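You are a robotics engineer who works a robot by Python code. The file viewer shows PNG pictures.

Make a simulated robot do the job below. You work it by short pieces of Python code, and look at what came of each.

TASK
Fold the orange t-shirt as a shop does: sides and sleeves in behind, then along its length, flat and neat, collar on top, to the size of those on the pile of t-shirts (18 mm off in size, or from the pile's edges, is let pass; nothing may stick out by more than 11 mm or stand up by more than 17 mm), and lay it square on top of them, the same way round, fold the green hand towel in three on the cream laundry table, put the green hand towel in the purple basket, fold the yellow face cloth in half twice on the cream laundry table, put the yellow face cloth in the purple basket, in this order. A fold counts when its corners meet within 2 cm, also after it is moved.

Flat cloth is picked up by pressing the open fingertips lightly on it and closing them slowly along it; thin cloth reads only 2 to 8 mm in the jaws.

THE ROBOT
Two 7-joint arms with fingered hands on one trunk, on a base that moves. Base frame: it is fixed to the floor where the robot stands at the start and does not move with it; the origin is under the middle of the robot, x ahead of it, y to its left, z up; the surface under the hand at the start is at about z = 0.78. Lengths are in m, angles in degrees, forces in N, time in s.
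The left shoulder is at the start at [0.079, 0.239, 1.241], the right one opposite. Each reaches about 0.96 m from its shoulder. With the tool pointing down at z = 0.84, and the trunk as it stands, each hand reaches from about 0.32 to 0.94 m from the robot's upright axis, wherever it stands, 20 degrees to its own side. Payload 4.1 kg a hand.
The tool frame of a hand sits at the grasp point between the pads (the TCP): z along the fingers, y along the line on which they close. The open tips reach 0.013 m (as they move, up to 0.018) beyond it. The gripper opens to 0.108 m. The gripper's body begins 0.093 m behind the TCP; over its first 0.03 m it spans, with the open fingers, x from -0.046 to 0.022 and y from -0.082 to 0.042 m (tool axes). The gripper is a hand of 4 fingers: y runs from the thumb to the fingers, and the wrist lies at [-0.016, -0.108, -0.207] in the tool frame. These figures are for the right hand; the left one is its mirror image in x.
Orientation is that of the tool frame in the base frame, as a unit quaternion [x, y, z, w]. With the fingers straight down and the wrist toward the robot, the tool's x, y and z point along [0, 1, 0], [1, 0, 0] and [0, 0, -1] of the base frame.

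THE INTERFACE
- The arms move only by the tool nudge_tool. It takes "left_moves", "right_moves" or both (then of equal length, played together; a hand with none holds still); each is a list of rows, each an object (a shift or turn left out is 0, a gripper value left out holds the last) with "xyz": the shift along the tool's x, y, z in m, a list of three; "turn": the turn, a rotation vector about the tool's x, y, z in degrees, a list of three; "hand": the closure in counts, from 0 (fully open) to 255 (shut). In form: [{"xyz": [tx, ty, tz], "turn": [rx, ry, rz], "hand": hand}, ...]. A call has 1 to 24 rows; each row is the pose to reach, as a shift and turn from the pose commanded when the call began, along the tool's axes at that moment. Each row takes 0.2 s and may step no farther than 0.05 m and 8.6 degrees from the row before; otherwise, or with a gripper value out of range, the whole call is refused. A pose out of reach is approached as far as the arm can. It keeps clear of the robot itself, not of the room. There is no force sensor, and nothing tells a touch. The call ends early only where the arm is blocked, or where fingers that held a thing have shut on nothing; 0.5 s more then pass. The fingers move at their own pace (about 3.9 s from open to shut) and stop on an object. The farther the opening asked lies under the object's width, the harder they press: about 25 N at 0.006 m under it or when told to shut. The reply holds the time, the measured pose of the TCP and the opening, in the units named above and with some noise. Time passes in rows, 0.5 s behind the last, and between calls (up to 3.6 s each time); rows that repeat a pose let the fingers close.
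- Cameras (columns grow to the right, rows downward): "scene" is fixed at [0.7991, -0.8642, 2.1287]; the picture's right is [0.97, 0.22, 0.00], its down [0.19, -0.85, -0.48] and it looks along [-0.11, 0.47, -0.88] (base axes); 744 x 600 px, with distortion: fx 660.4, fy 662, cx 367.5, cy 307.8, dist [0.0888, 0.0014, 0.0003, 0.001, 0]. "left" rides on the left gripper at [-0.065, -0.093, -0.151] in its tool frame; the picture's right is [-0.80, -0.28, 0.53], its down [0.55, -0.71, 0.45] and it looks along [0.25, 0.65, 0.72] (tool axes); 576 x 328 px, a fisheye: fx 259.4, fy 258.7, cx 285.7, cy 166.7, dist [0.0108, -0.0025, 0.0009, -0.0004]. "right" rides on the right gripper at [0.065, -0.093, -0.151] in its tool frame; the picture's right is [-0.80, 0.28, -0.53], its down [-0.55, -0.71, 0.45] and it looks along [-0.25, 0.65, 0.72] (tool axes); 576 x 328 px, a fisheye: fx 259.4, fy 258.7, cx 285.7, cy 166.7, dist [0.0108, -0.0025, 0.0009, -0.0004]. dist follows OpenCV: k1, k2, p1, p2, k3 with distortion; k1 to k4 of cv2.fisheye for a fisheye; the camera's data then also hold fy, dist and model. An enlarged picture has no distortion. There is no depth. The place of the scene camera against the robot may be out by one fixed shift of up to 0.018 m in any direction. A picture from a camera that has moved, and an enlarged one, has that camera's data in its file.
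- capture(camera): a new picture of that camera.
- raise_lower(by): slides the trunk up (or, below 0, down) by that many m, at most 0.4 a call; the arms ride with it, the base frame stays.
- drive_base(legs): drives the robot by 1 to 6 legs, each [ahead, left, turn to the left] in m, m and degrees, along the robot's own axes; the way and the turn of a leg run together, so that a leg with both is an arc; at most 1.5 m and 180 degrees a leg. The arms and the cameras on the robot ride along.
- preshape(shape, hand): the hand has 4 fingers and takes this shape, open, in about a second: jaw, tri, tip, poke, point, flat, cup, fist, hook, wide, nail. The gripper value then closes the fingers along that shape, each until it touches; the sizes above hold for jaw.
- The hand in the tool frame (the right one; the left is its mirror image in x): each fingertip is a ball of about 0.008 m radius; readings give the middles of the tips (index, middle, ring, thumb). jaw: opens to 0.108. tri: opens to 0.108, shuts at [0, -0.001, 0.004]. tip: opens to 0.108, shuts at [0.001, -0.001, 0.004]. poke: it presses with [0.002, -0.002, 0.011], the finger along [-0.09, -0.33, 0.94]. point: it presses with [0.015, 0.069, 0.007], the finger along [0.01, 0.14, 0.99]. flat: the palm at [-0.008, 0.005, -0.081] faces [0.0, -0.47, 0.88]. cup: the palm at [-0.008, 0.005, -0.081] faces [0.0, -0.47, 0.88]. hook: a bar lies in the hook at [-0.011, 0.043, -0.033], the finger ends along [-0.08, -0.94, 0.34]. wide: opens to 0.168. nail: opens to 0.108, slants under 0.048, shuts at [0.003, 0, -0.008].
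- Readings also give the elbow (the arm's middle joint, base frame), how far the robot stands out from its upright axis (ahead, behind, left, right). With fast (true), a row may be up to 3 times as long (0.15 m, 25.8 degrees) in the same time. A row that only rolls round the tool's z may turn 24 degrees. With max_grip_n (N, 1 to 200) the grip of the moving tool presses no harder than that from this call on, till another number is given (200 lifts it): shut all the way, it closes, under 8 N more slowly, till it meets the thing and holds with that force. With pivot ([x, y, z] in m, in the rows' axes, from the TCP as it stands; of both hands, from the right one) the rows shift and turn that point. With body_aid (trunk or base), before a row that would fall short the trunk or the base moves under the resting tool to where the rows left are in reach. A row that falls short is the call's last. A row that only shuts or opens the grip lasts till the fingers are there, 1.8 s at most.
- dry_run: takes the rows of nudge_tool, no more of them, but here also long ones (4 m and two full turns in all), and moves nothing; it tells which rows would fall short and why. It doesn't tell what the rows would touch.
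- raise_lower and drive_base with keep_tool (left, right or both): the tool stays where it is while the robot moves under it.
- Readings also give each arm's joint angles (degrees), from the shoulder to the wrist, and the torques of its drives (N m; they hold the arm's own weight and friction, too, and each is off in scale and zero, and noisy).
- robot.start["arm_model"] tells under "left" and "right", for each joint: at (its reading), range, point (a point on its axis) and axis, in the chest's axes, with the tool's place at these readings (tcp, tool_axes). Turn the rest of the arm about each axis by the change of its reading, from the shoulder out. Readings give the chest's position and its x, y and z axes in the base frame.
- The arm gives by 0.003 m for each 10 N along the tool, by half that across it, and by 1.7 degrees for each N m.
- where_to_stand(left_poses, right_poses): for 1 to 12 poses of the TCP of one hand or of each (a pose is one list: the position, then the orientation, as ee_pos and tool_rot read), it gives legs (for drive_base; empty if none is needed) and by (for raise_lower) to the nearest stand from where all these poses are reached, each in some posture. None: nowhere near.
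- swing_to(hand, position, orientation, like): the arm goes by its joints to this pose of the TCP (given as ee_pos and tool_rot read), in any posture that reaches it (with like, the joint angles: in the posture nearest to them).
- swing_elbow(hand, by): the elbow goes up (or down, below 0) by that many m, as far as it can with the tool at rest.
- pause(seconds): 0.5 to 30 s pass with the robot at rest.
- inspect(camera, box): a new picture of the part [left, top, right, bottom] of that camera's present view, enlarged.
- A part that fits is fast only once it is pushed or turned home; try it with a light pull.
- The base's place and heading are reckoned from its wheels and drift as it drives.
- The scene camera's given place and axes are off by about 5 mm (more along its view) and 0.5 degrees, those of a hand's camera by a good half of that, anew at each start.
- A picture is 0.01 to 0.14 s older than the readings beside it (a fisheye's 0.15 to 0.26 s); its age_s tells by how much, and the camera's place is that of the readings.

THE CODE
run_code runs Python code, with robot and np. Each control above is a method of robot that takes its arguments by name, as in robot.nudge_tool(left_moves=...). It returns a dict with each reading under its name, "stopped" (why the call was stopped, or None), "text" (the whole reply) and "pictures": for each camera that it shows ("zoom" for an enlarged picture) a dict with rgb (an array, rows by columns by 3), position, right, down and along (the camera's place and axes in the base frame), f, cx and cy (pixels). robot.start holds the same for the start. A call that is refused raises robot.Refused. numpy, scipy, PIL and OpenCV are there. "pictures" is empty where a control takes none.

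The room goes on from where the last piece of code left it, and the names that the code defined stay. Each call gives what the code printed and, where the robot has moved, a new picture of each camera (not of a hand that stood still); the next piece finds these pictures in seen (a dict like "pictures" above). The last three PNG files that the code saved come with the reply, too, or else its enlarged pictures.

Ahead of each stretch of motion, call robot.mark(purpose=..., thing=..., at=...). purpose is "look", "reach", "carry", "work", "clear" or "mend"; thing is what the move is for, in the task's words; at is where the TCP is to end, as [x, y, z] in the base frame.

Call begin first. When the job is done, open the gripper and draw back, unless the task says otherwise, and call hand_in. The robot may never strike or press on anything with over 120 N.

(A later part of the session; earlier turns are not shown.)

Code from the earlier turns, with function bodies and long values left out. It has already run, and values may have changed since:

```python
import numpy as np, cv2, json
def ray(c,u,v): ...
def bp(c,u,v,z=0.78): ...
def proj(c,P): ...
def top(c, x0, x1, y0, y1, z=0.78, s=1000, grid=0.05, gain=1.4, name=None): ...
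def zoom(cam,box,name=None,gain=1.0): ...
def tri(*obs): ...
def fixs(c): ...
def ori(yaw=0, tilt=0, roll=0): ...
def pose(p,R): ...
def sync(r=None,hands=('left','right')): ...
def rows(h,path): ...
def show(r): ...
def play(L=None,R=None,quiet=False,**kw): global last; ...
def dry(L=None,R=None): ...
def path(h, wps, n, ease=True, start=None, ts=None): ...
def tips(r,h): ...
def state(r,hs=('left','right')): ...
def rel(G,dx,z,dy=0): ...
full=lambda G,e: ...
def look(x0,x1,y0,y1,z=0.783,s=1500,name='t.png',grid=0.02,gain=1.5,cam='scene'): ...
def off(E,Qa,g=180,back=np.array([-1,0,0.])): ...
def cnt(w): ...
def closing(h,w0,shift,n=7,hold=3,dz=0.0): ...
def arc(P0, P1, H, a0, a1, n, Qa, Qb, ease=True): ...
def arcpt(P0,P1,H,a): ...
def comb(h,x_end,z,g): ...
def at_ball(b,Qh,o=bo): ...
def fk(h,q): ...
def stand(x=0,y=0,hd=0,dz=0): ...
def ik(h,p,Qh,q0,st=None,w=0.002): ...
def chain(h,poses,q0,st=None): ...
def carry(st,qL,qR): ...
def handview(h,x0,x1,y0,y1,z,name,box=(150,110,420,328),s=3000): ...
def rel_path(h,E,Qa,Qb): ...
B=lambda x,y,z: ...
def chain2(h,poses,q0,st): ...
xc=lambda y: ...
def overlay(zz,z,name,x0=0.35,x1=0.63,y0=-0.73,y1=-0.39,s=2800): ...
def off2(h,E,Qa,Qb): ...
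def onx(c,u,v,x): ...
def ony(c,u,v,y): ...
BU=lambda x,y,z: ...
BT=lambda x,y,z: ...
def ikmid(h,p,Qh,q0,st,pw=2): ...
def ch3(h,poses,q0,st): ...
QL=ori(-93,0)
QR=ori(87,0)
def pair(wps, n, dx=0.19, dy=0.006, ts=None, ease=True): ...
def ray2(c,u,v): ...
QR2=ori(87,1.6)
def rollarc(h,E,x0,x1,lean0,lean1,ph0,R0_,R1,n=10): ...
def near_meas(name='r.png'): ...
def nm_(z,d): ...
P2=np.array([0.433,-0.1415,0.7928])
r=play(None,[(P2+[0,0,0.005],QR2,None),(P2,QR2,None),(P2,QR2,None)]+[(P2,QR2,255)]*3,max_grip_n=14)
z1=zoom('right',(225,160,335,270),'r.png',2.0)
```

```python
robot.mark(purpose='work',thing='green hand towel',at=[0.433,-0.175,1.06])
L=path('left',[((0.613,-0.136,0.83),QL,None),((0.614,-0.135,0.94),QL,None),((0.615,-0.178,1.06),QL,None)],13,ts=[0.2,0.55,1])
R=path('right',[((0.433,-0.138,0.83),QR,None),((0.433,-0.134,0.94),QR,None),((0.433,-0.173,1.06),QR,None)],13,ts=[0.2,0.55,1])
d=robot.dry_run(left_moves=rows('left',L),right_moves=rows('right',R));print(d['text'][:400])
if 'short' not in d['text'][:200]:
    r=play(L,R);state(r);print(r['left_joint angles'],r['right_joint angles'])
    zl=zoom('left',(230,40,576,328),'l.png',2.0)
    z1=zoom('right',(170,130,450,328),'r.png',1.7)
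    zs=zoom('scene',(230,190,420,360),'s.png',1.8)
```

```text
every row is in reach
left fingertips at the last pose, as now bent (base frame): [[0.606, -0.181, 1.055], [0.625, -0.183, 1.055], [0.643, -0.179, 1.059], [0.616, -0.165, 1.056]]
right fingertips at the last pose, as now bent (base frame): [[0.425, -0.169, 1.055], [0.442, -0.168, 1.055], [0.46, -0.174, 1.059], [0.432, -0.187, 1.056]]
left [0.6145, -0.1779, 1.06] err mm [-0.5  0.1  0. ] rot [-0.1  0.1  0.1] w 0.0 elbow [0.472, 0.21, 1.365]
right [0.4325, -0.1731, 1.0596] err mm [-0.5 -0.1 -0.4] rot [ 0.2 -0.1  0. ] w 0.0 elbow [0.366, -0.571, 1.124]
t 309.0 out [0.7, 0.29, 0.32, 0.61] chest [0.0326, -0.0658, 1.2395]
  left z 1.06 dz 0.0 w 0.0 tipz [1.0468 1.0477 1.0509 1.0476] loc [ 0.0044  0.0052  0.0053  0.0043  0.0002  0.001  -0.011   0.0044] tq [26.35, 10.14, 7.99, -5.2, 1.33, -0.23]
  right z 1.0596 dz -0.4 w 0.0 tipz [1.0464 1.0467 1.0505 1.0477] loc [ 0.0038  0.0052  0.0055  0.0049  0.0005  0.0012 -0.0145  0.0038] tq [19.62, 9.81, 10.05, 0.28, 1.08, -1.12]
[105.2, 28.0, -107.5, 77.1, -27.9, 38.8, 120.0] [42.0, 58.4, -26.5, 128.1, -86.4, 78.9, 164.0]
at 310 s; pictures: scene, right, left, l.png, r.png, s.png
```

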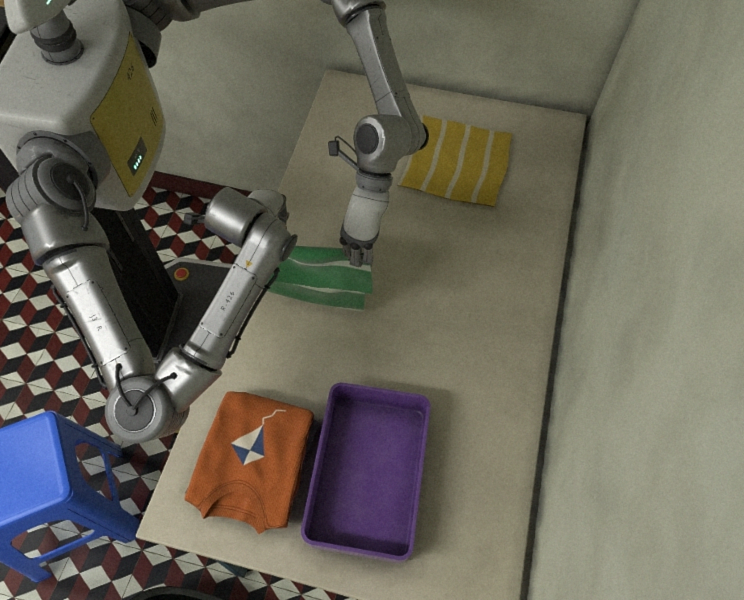

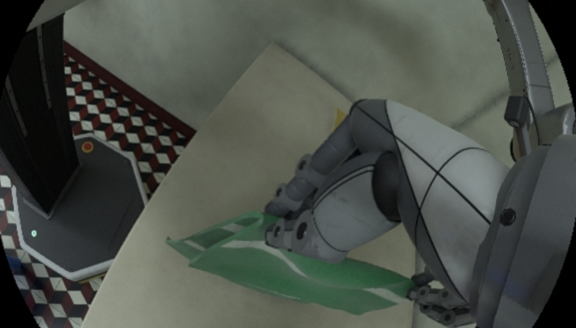

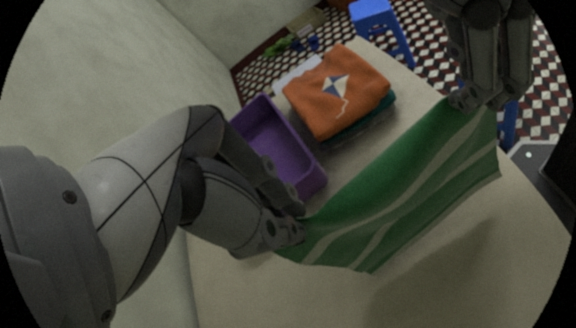

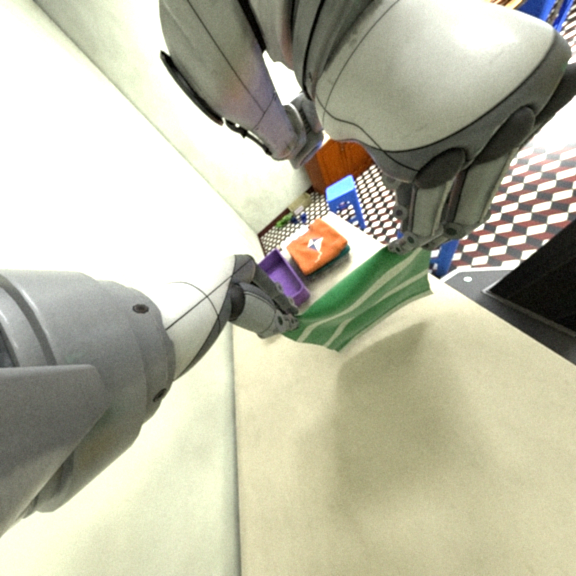

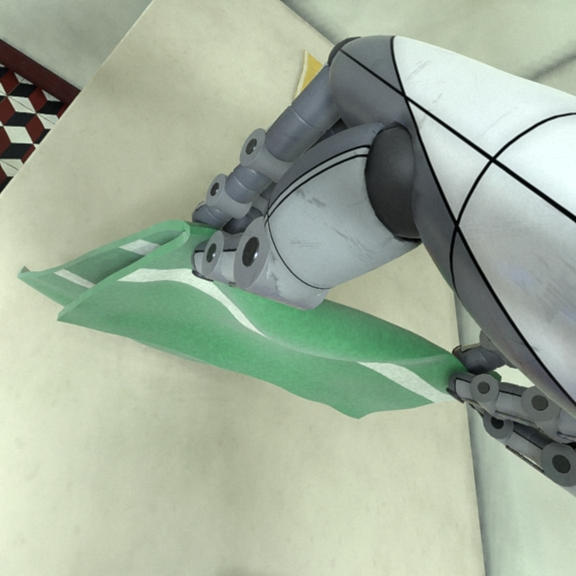

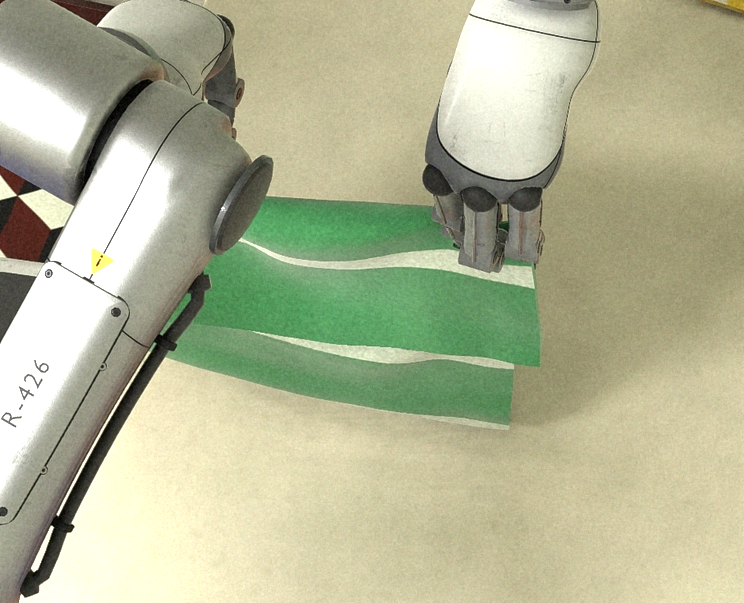

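```python
robot.mark(purpose='work',thing='green hand towel',at=[0.433,-0.005,0.915])
ts=[0.2,0.45,1]
L=path('left',[((0.615,-0.168,1.030),QL,None),((0.616,-0.118,1.005),QL,None),((0.617,-0.012,0.915),QL,None)],14,ts=ts)
R=path('right',[((0.433,-0.163,1.030),QR,None),((0.433,-0.113,1.005),QR,None),((0.434,-0.006,0.915),QR,None)],14,ts=ts)
d=robot.dry_run(left_moves=rows('left',L),right_moves=rows('right',R));print(d['text'][:200])
if 'short' not in d['text'][:200]:
    r=play(L,R);print(r['left_joint angles'],r['right_joint angles'])
    zl=zoom('left',(230,40,576,328),'l.png',2.0)
    z1=zoom('right',(100,150,400,328),'r.png',1.7)
    zs=zoom('scene',(260,200,420,340),'s.png',1.8)
```

```text
every row is in reach
left fingertips at the last pose, as now bent (base frame): [[0.609, -0.016, 0.91], [0.627, -0.017, 0.91], [0.645, -0.013, 0.914], [0.618, 0.0, 0.911]]
right fingertips at the la
left [0.6173, -0.0113, 0.915] err mm [0.3 0.7 0. ] rot [-0.2  0.1  0.1] w 0.0 elbow [0.452, 0.335, 1.271]
right [0.4346, -0.0065, 0.9149] err mm [ 0.6 -0.5 -0.1] rot [ 0.2 -0.1  0. ] w 0.0 elbow [0.407, -0.43, 1.019]
t 313.8 out [0.7, 0.29, 0.46, 0.47] chest [0.0328, -0.0642, 1.2395]
[86.9, 42.2, -109.2, 83.3, -33.9, 34.9, 103.2] [42.7, 32.5, -47.8, 116.5, -116.0, 73.5, 170.2]
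at 314 s; pictures: scene, right, left, l.png, r.png, s.png
```

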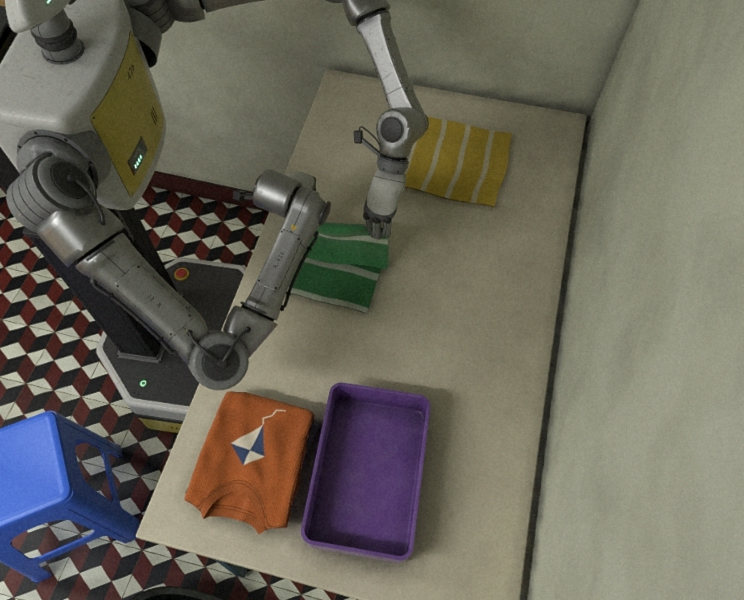

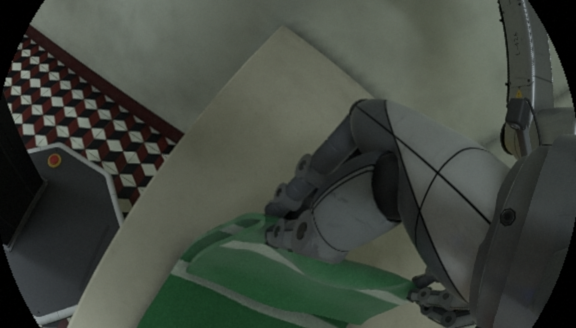

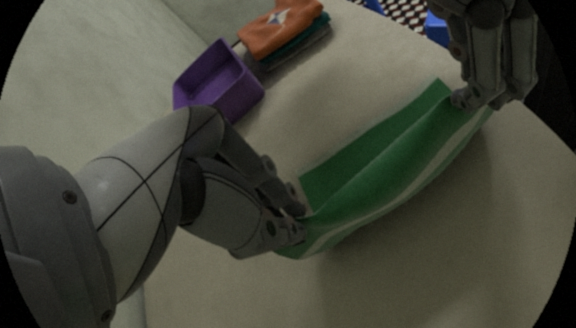

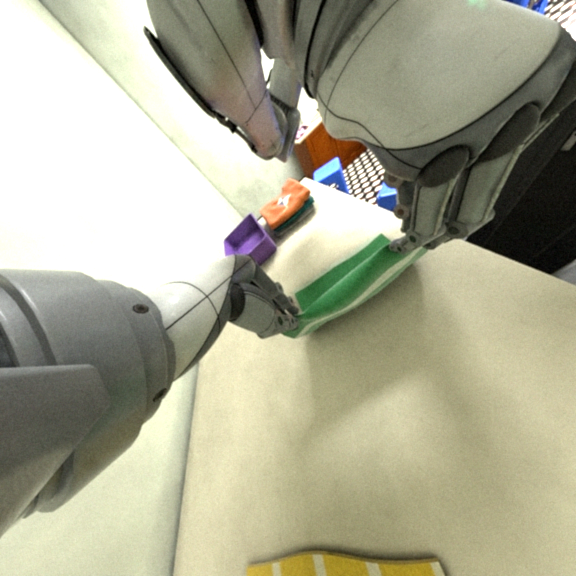

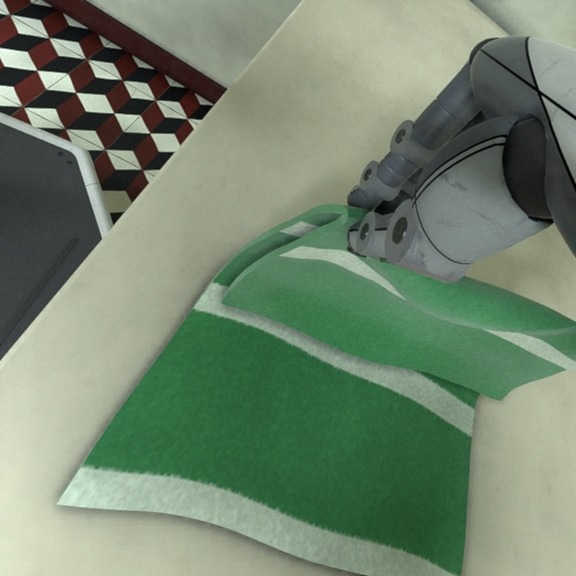

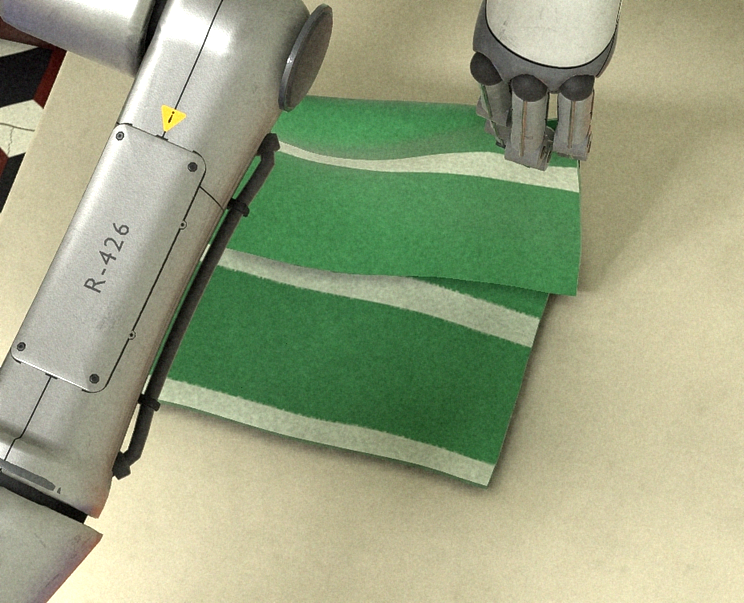

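```python
zsf=fixs(zs)
print('Bfar',tri((z1,500,400),(zsf,576,294)))
nm_(z1,dict(Anear=(60,502,0.785),st2out=(195,308,0.785),st2in=(212,283,0.785),Bnear=(222,302,0.795),farst2out=(473,435,0.785),farst2in=(477,408,0.785)))
nm_(zsf,dict(Afar=(488,486,0.785),st2out=(532,346,0.785),st2in=(540,319,0.785),Anear=(145,398,0.785),Bfar=(576,294,0.80)))
z2=zoom('right',(160,225,240,305),'r.png',2.0)
print(robot.start['arm_model']['right'][-1] if isinstance(robot.start['arm_model']['right'],list) else str(robot.start['arm_model']['right'])[:1500])
```

```text
Bfar (array([ 0.6543, -0.0381,  0.7965]), array([0.0006, 0.0006]))
Anear [ 0.38  -0.15   0.785] [ 0.38  -0.149  0.789]
st2out [ 0.392 -0.056  0.785] [ 0.392 -0.057  0.789]
st2in [ 0.394 -0.039  0.785] [ 0.394 -0.04   0.789]
Bnear [ 0.405 -0.049  0.795] [ 0.404 -0.05   0.799]
farst2out [ 0.637 -0.067  0.785] [ 0.633 -0.067  0.789]
farst2in [ 0.64  -0.048  0.785] [ 0.636 -0.048  0.789]
Afar [ 0.632 -0.161  0.785] [ 0.633 -0.163  0.789]
st2out [ 0.636 -0.07   0.785] [ 0.637 -0.072  0.789]
st2in [ 0.637 -0.052  0.785] [ 0.637 -0.054  0.789]
Anear [ 0.438 -0.149  0.785] [ 0.439 -0.151  0.789]
Bfar [ 0.655 -0.041  0.8  ] [ 0.655 -0.043  0.804]
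{'at': [75.69, 49.22, -56.92, 117.62, -124.08, 94.46, -102.16], 'range': [[-66.0, 170.0], [-23.0, 147.0], [-147.0, 147.0], [2.0, 144.0], [-164.0, 164.0], [-115.0, 115.0], [-172.0, 172.0]], 'point': [[0.0651, -0.1666, 0.0004], [0.0861, -0.2354, 0.0161], [0.1805, -0.3007, 0.0114], [0.4185, -0.4278, 0.0066], [0.4624, -0.329, 0.0284], [0.4386, -0.0965, 0.0324], [0.472, -0.0965, -0.0113]], 'axis': [[-0.0012, -0.9556, 0.2948], [-0.2435, -0.2856, -0.9269], [0.8216, -0.5686, -0.0406], [-0.0773, -0.1816, 0.9803], [0.1197, 0.9745, 0.19], [-0.7765, 0.2111, -0.5937], [0.6074, 0.0005, -0.7944]], 'slides': [False, False, False, False, False, False, False], 'tcp': [0.5483, -0.0802, -0.1738], 'tool_axes': [[0.0001, 1.0, 0.0007], [1.0, -0.0001, 0.0071], [0.0071, 0.0007, -1.0]]}
at 314 s; pictures: r.png
```

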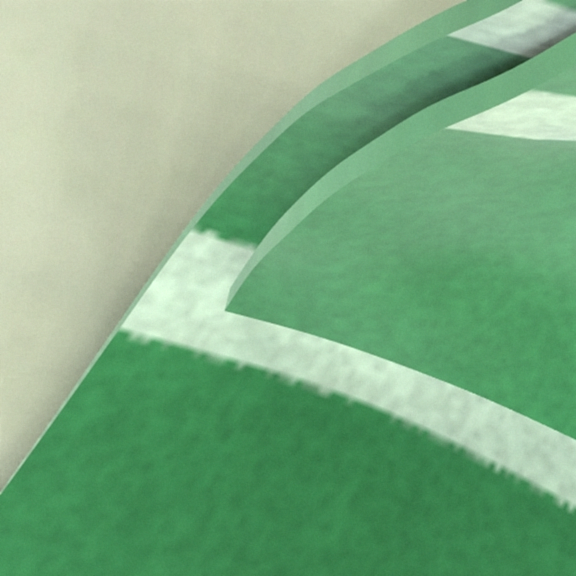

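```python
ts=[0.15,0.55,1]
LB=path('left',[((0.610,-0.004,0.908),QL,None),((0.606,0.042,0.866),QL,None),((0.605,0.082,0.810),QL,None)],10,ts=ts)
RB=path('right',[((0.427,0.004,0.908),QR,None),((0.423,0.052,0.866),QR,None),((0.422,0.094,0.810),QR,None)],10,ts=ts)
d=robot.dry_run(left_moves=rows('left',LB),right_moves=rows('right',RB));print(d['text'])
```

```text
every row is in reach
left fingertips at the last pose, as now bent (base frame): [[0.597, 0.078, 0.805], [0.615, 0.077, 0.805], [0.633, 0.081, 0.809], [0.606, 0.094, 0.806]]
right fingertips at the last pose, as now bent (base frame): [[0.414, 0.098, 0.804], [0.431, 0.099, 0.804], [0.45, 0.093, 0.808], [0.421, 0.08, 0.805]]
at 314 s; pictures: scene
```

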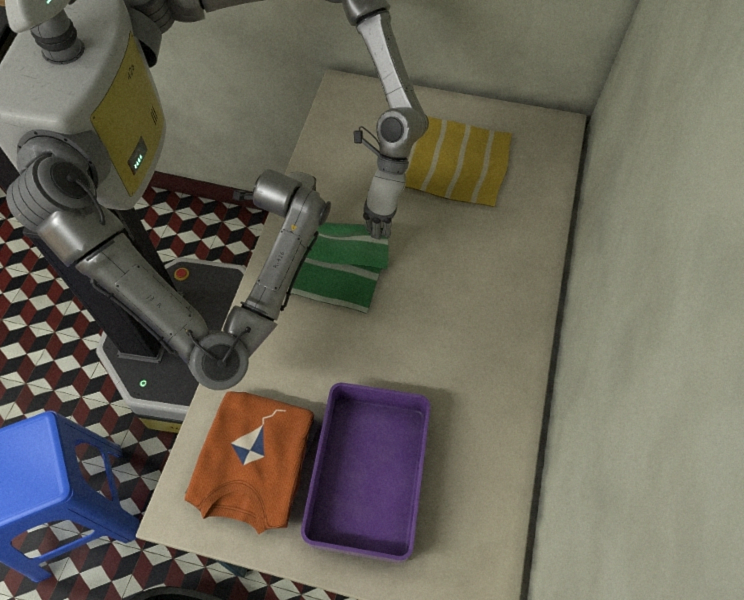

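```python
robot.mark(purpose='work',thing='green hand towel',at=[0.422,0.094,0.810])
r=play(LB,RB);print(r['left_joint angles'],r['right_joint angles'])
zl=handview('left',0.35,0.69,-0.18,0.12,0.786,'l.png',box=(200,0,576,328),s=2500)
zr=handview('right',0.35,0.69,-0.18,0.12,0.786,'r.png',box=(20,120,500,328),s=2500)
zz=look(0.34,0.72,-0.22,0.16,0.786,2000,'a.png')
```

```text
left [0.6047, 0.0836, 0.8096] err mm [-0.3  1.6 -0.4] rot [-0.2  0.1  0.1] w 0.0 elbow [0.417, 0.387, 1.196]
right [0.422, 0.094, 0.8098] err mm [ 0.  -0.  -0.2] rot [ 0.1 -0.1  0. ] w 0.0 elbow [0.338, -0.323, 0.925]
t 316.4 out [0.67, 0.29, 0.51, 0.35] chest [0.0322, -0.0631, 1.2402]
[72.6, 47.0, -107.2, 78.4, -34.4, 35.5, 88.4] [30.5, 12.4, -47.1, 100.5, -134.3, 73.7, 158.3]
at 316 s; pictures: scene, right, left, l.png, r.png, a.png
```

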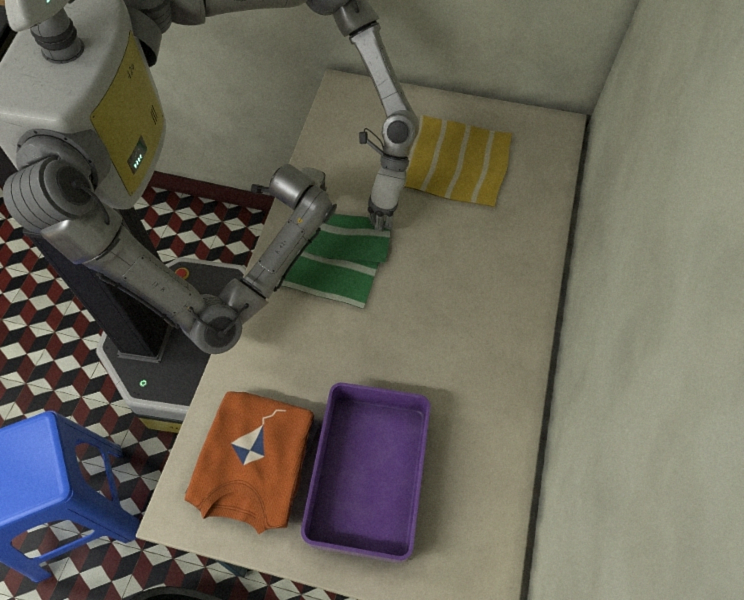

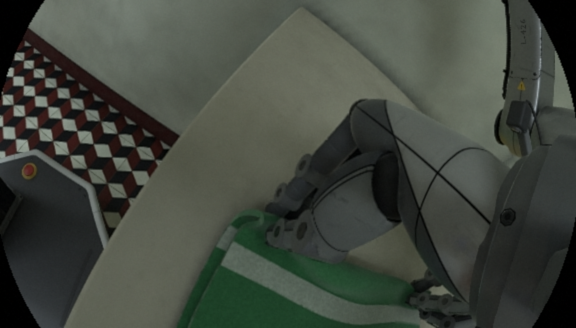

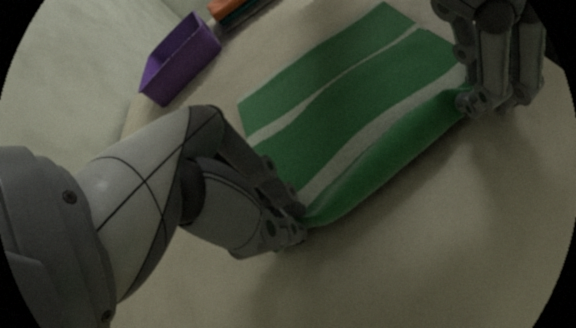

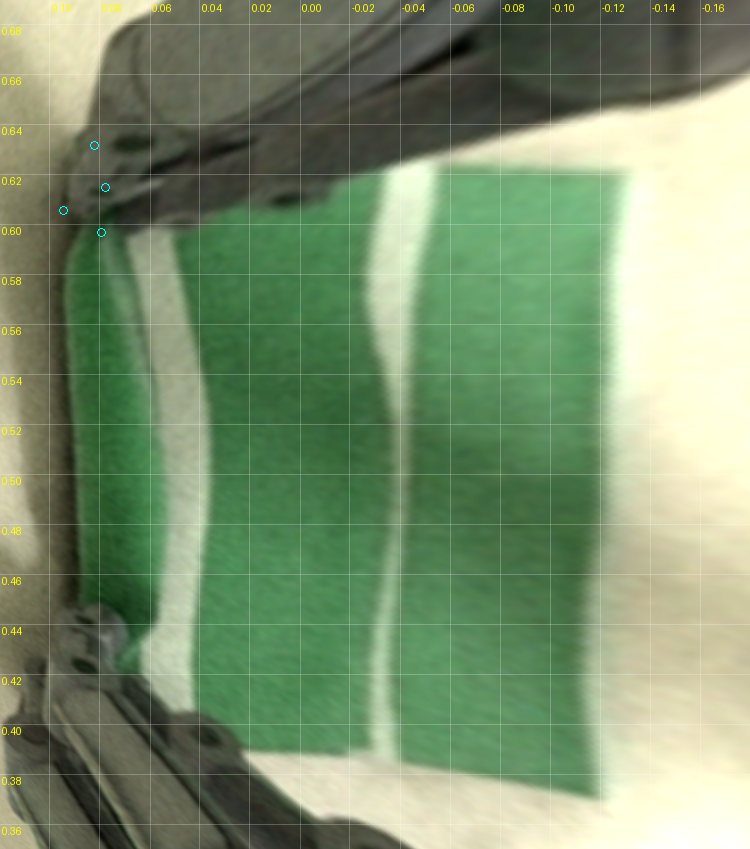

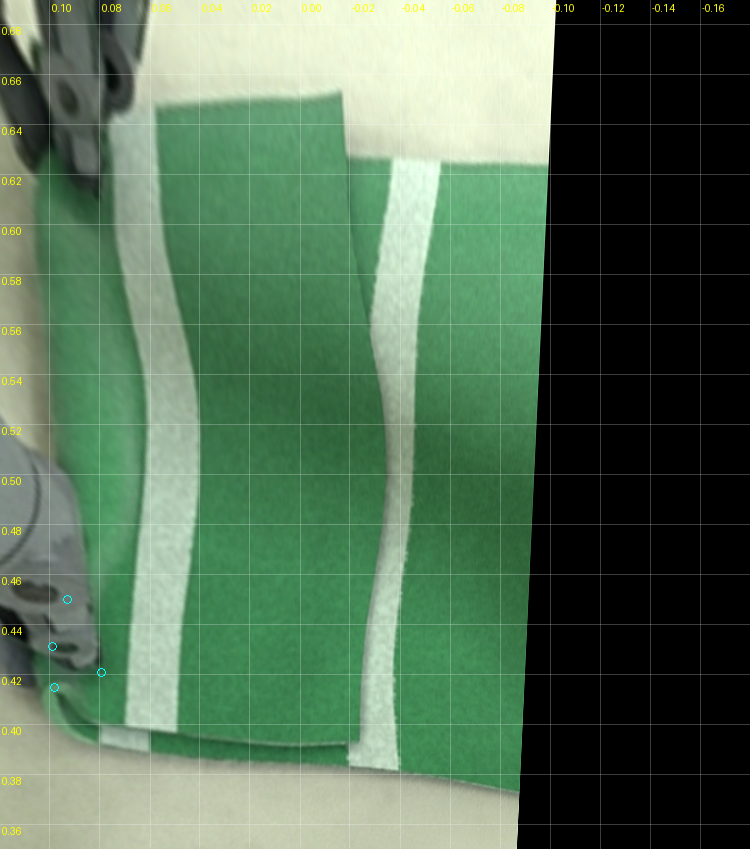

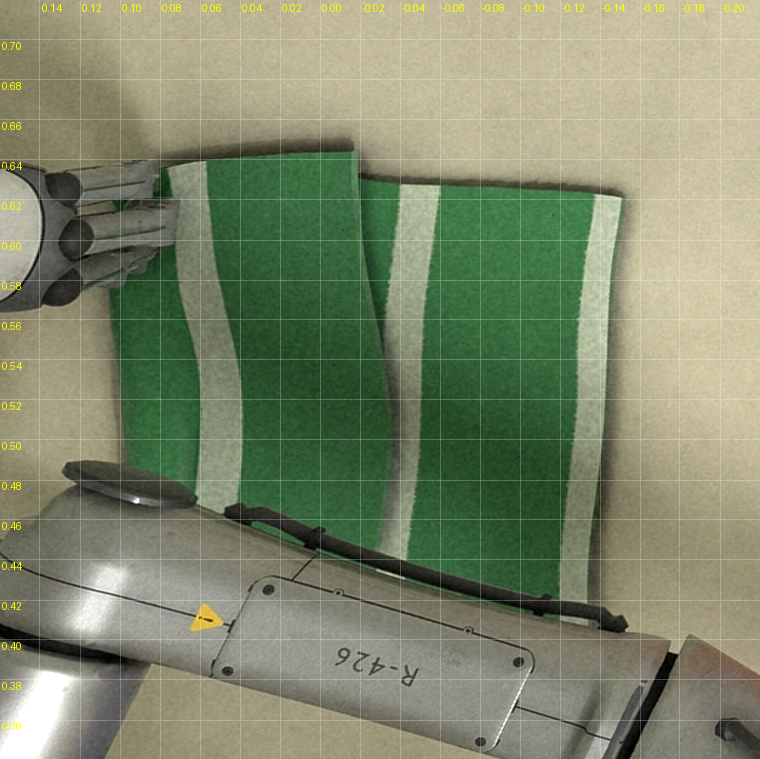

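```python
robot.mark(purpose='mend',thing='green hand towel',at=[0.422,0.080,0.80])
Qg=ori(87,11)
PR=np.array([0.422,0.0805,0.7990])
R=path('right',[((0.422,0.090,0.806),ori(87,6),235),((0.422,0.082,0.804),Qg,203),(PR,Qg,203)],7,ts=[0.3,0.7,1],ease=False)
L=path('left',[((0.605,0.082,0.805),QL,None)],7)
d=robot.dry_run(right_moves=rows('right',R));print(d['text'][:80])
r=play(L,R);state(r,('right',));print(tips(r,'right'))
z1=zoom('right',(200,160,340,300),'r.png',2.0)
zl2=zoom('left',(390,30,540,150),'l2.png',2.6)
```

```text
every row is in reach
right fingertips at the last pose, as now bent (base frame
left [0.6049, 0.0832, 0.8057] err mm [-0.1  1.2  0.7] rot [-0.2  0.1  0.1] w 0.0 elbow [0.418, 0.386, 1.192]
right [0.4223, 0.081, 0.8006] err mm [0.3 0.5 1.6] rot [ 0.1 -0.1  0.1] w 0.0227 elbow [0.298, -0.364, 0.907]
t 318.3 out [0.67, 0.29, 0.51, 0.39] chest [0.0316, -0.0634, 1.2403]
  right z 0.8006 dz 1.6 w 0.0227 tipz [0.7923 0.7925 0.7967 0.7874] loc [ 0.019   0.004   0.0188  0.0038  0.0191 -0.0004 -0.0181  0.0017] tq [15.02, 0.69, 5.29, 5.04, 0.74, -0.34]
[[0.4141 0.1009 0.8003]
 [0.433  0.0997 0.8005]
 [0.4513 0.0982 0.8047]
 [0.4207 0.0636 0.7954]]
at 318 s; pictures: scene, right, left, r.png, l2.png
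```

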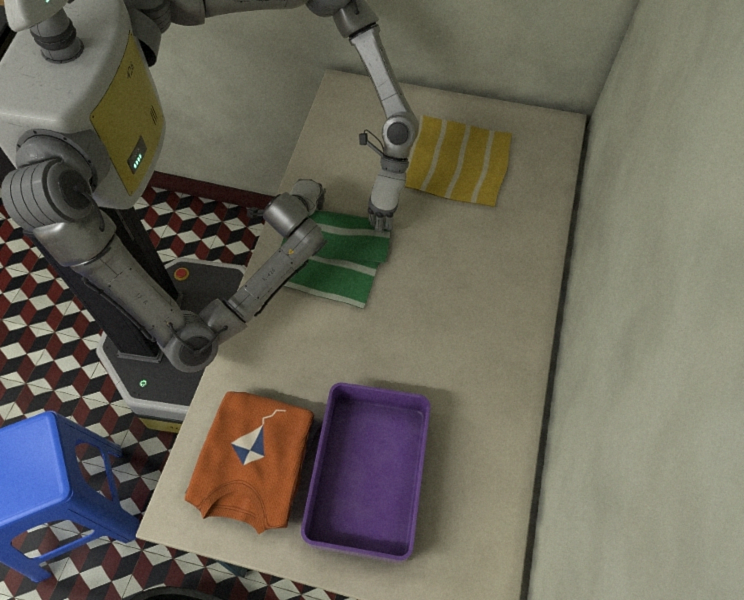

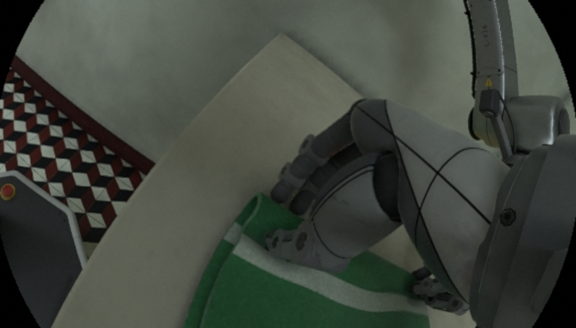

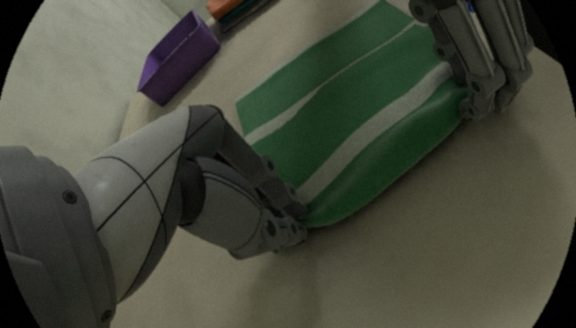

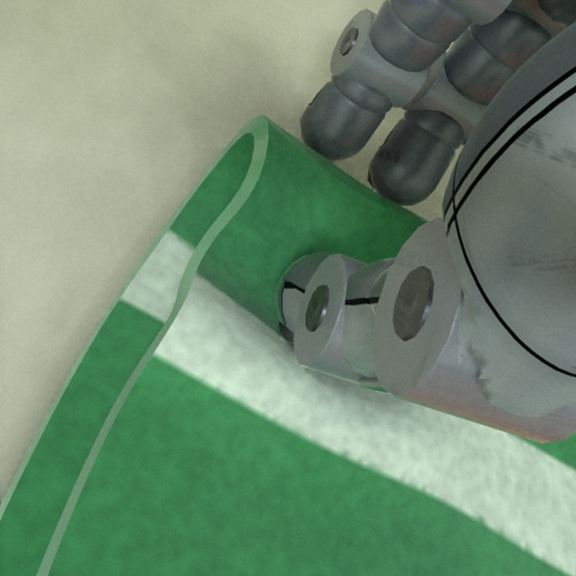

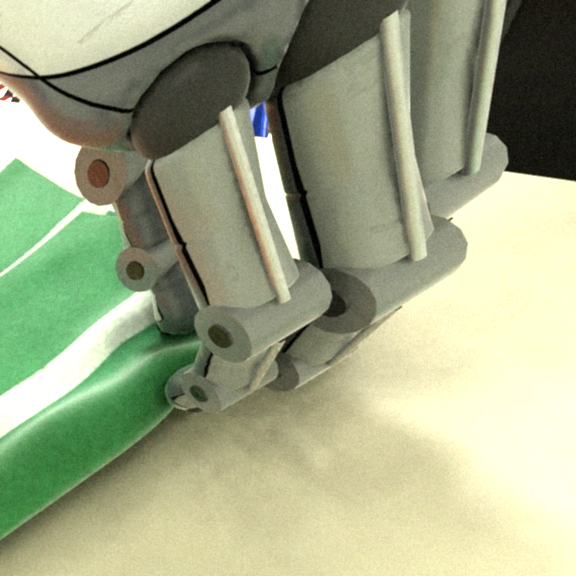

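```python
nm_(z1,dict(st3=(172,230,0.785),st4=(197,268,0.79),st4th=(280,330,0.788),crest=(263,118,0.793)))
Qg=ori(87,-3);PR=np.array([0.422,0.0835,0.7940])
R=path('right',[(PR,Qg,None)],3,ease=False)
r=play(None,R,quiet=True);state(r,('right',));print(tips(r,'right'))
r=play(None,[(PR,Qg,255)]*3,quiet=True,max_grip_n=14);state(r,('right',));print(tips(r,'right'))
R=path('right',[((0.422,0.088,0.806),QR,None),((0.422,0.102,0.810),QR,None)],4)
L=path('left',[((0.605,0.086,0.809),QL,None)],4)
r=play(L,R);state(r,('right',))
z1=zoom('right',(180,160,340,328),'r2.png',2.0)
zr=handview('right',0.35,0.69,-0.18,0.12,0.786,'r.png',box=(20,120,500,328),s=2500)
zz=look(0.34,0.72,-0.22,0.16,0.786,2000,'a.png')
```

```text
st3 [0.395 0.069 0.785] [0.393 0.066 0.789]
st4 [0.4   0.061 0.79 ] [0.398 0.058 0.794]
st4th [0.42  0.059 0.788] [0.418 0.056 0.792]
crest [0.403 0.099 0.793] [0.401 0.095 0.797]
  right z 0.7964 dz 2.4 w 0.0218 tipz [0.7833 0.7837 0.788  0.7855] loc [ 0.019   0.004   0.0188  0.0038  0.0191 -0.0004 -0.0215  0.0041] tq [16.45, 1.12, 5.45, 4.32, 0.55, 0.14]
[[0.414  0.104  0.7913]
 [0.4329 0.1028 0.7917]
 [0.4513 0.1024 0.796 ]
 [0.4226 0.0631 0.7935]]
  right z 0.7962 dz 2.2 w 0.0 tipz [0.7852 0.7834 0.787  0.7859] loc [-0.0012  0.003   0.0038  0.0047 -0.0004  0.0014 -0.0156  0.0031] tq [16.53, -1.27, 5.29, 4.5, 0.67, -0.3]
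[[0.4138 0.0827 0.7932]
 [0.4322 0.0866 0.7914]
 [0.45   0.0816 0.795 ]
 [0.4219 0.0679 0.7939]]
left [0.6054, 0.0872, 0.8092] err mm [0.4 1.2 0.2] rot [-0.2  0.1  0.1] w 0.0 elbow [0.416, 0.389, 1.195]
right [0.4217, 0.1019, 0.8091] err mm [-0.3 -0.1 -0.9] rot [-0.3 -0.1 -0.1] w 0.0 elbow [0.34, -0.315, 0.925]
t 323.2 out [0.67, 0.29, 0.51, 0.34] chest [0.0322, -0.0631, 1.2394]
  right z 0.8091 dz -0.9 w 0.0 tipz [0.7981 0.7953 0.7998 0.7977] loc [-0.0012  0.003   0.0039  0.0058 -0.0004  0.0014 -0.0156  0.0035] tq [18.37, -2.94, 7.43, 6.73, 1.19, -1.22]
at 323 s; pictures: scene, right, left, r2.png, r.png, a.png
```

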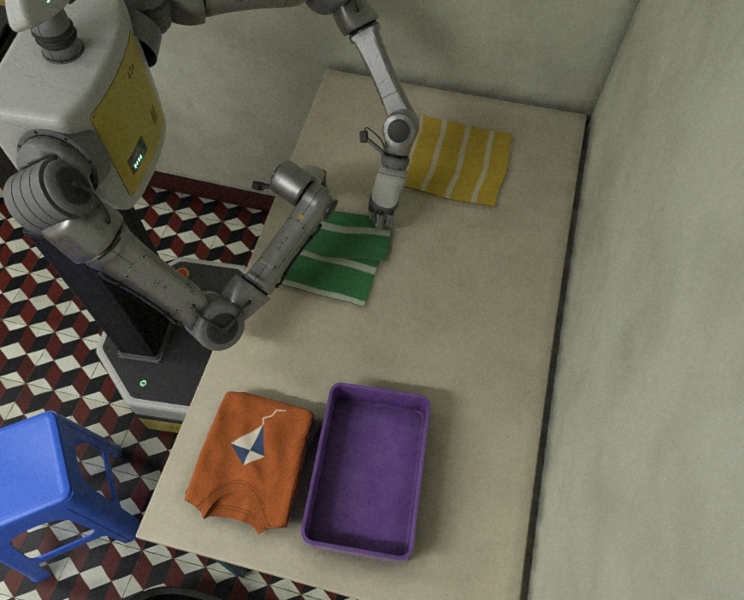

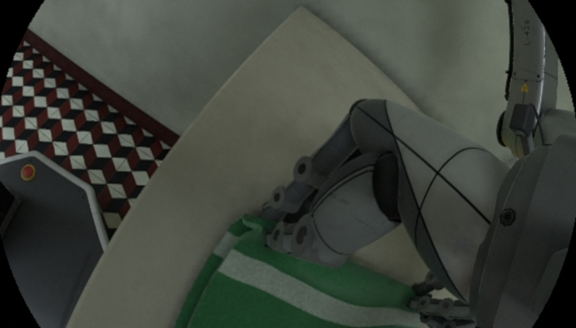

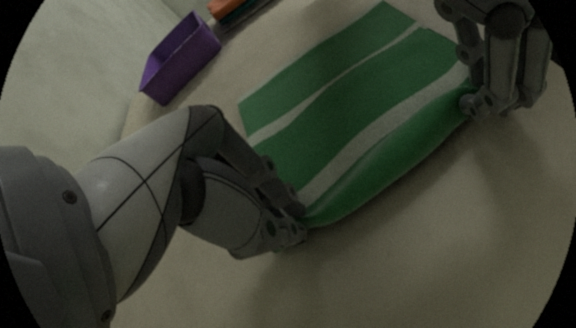

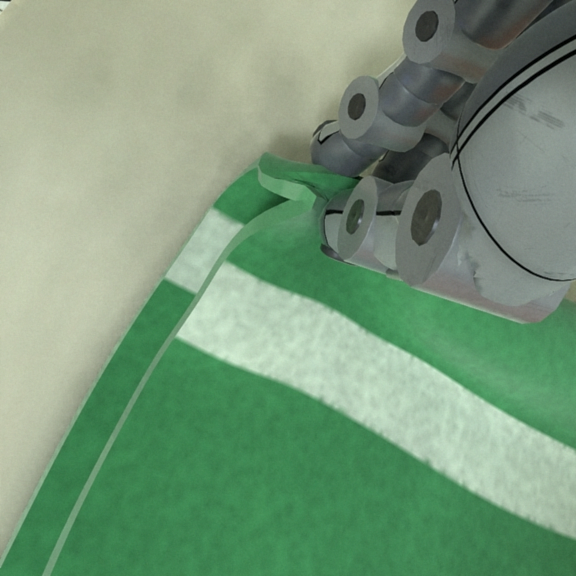

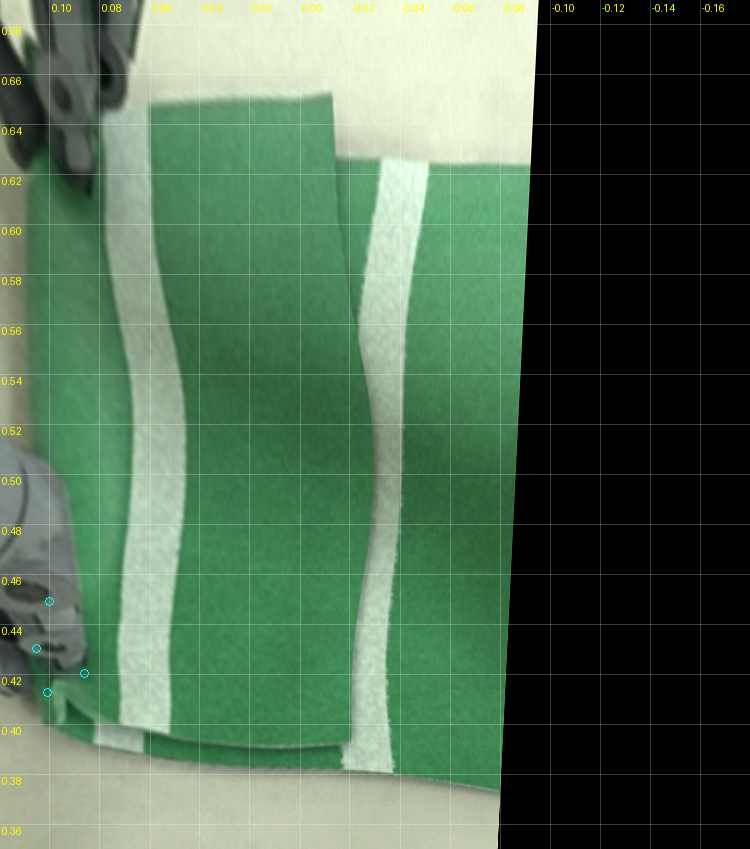

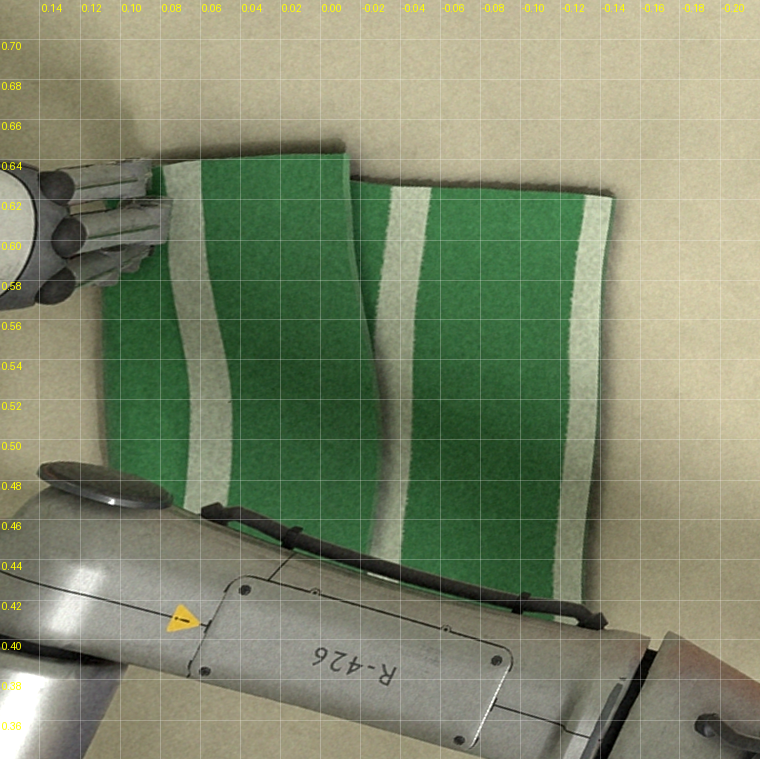

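```python
robot.mark(purpose='work',thing='green hand towel',at=[0.42,0.068,0.886])
ts=[0.55,1]
L=path('left',[((0.604,0.064,0.856),QL,None),((0.603,0.036,0.880),QL,None)],8,ts=ts)
R=path('right',[((0.421,0.094,0.860),QR,None),((0.420,0.068,0.886),QR,None)],8,ts=ts)
r=play(L,R);state(r,('right',))
z1=zoom('right',(100,150,400,328),'r.png',1.7)
zs=zoom('scene',(260,190,420,330),'s.png',1.8)
z2=zoom('right',(130,230,250,328),'r2.png',1.9)
```

```text
left [0.6034, 0.0372, 0.8797] err mm [ 0.4  1.2 -0.3] rot [-0.1  0.1  0.1] w 0.0 elbow [0.433, 0.371, 1.249]
right [0.4207, 0.0681, 0.885] err mm [ 0.7  0.1 -1. ] rot [-0.2 -0.1 -0.1] w 0.0 elbow [0.351, -0.324, 0.935]
t 325.3 out [0.68, 0.29, 0.49, 0.35] chest [0.0324, -0.0634, 1.2404]
  right z 0.885 dz -1.0 w 0.0 tipz [0.874  0.8712 0.8757 0.8736] loc [-0.0012  0.003   0.0039  0.0058 -0.0004  0.0014 -0.0156  0.0035] tq [19.11, -2.59, 6.92, 5.64, 1.0, -1.15]
at 325 s; pictures: scene, right, left, r.png, s.png, r2.png
```

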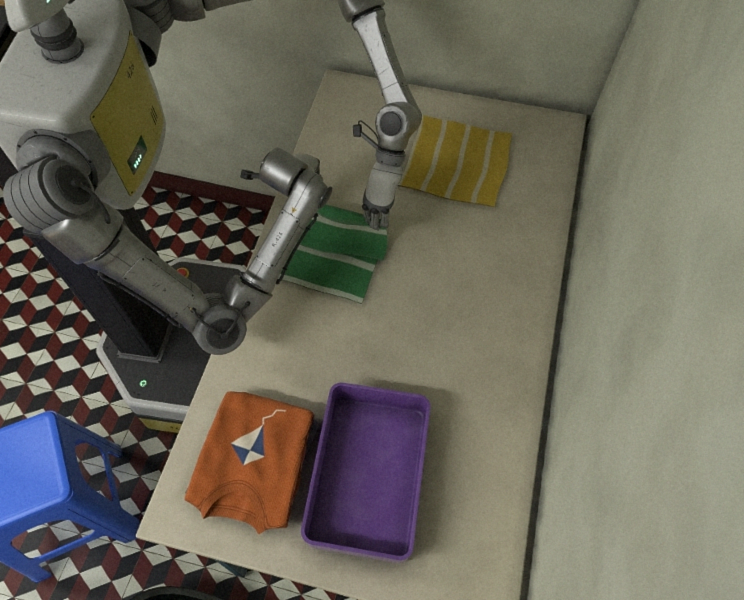

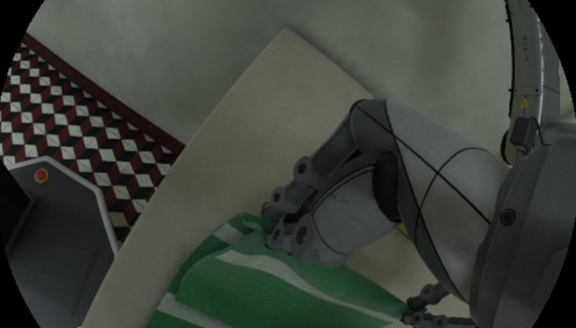

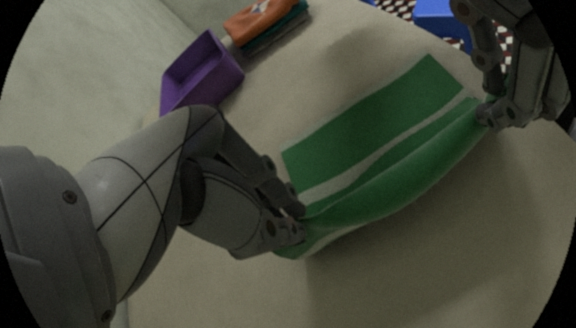

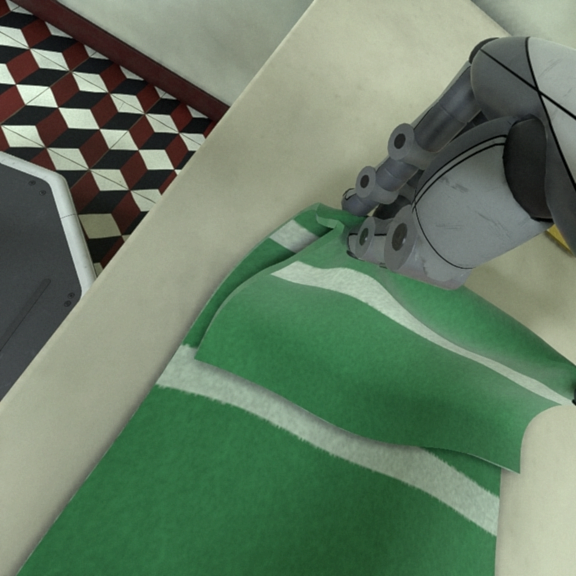

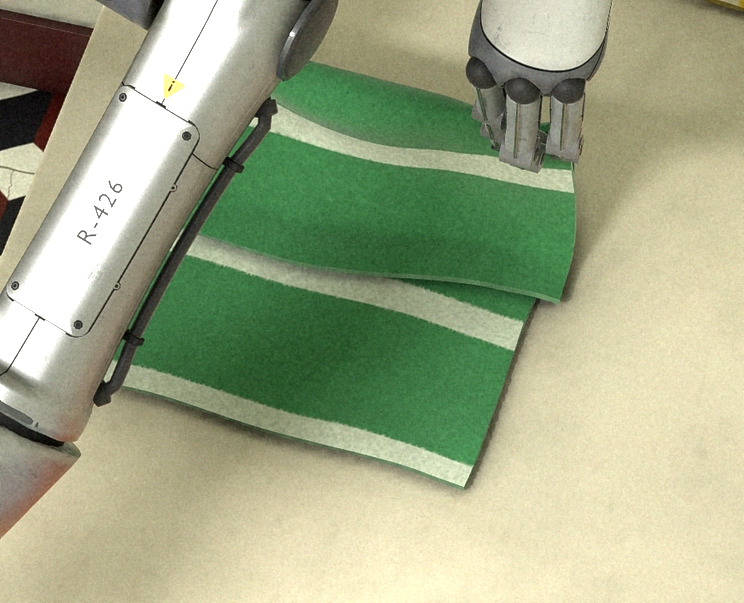

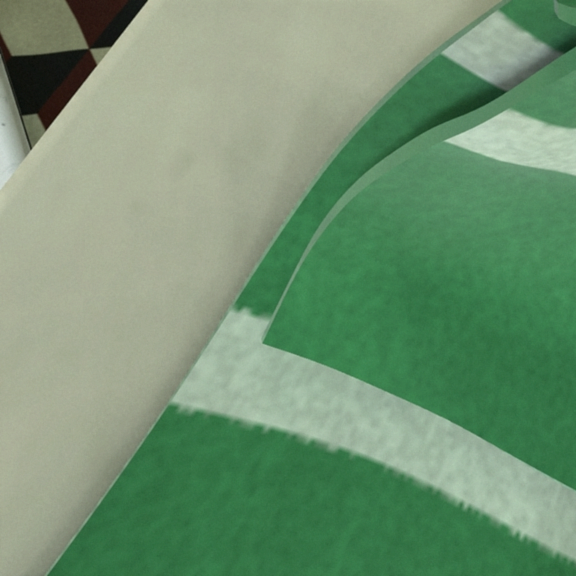

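```python
zsf=fixs(zs)
nm_(z2,dict(st2in=(232,310,0.785),st2out=(172,404,0.785),Bn=(264,343,0.788)))
nm_(zsf,dict(st2in=(524,322,0.785),Afar=(465,487,0.785),Bfar=(559,302,0.786)))
yn=bp(z2,232,310,0.785)[1]+0.0155; yf=bp(zsf,524,322,0.785)[1]+0.003+0.0155;print(yn,yf)
robot.mark(purpose='work',thing='green hand towel',at=[0.418,yn+0.025,0.928])
L=path('left',[((0.600,yf+0.020,0.916),QL,None)],4);R=path('right',[((0.418,yn+0.027,0.928),QR,None)],4)
r=play(L,R);state(r,('right',))
z1=zoom('right',(100,150,400,328),'r.png',1.7)
zs=zoom('scene',(260,190,420,330),'s.png',1.8)
z2=zoom('right',(140,230,260,328),'r2.png',1.9)
```

```text
st2in [ 0.378 -0.005  0.785] [ 0.378 -0.005  0.789]
st2out [ 0.376 -0.024  0.785] [ 0.376 -0.024  0.789]
Bn [ 0.388 -0.009  0.788] [ 0.387 -0.009  0.792]
st2in [ 0.623 -0.028  0.785] [ 0.623 -0.031  0.789]
Afar [ 0.615 -0.138  0.785] [ 0.615 -0.14   0.789]
Bfar [ 0.639 -0.012  0.786] [ 0.64  -0.014  0.79 ]
0.010900232694182235 -0.009875923878107835
left [0.6002, 0.0113, 0.9165] err mm [0.2 1.2 0.5] rot [-0.2  0.1  0.1] w 0.0 elbow [0.44, 0.358, 1.277]
right [0.4174, 0.0382, 0.9276] err mm [-0.6  0.3 -0.4] rot [-0.2 -0.2 -0.1] w 0.0 elbow [0.365, -0.339, 0.947]
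t 326.6 out [0.68, 0.29, 0.48, 0.37] chest [0.0323, -0.0635, 1.2403]
  right z 0.9276 dz -0.4 w 0.0 tipz [0.9166 0.9138 0.9183 0.9155] loc [-0.0012  0.003   0.0039  0.0058 -0.0004  0.0014 -0.0152  0.0042] tq [20.48, -1.41, 7.07, 4.73, 1.05, -1.06]
at 327 s; pictures: scene, right, left, r.png, s.png, r2.png
```

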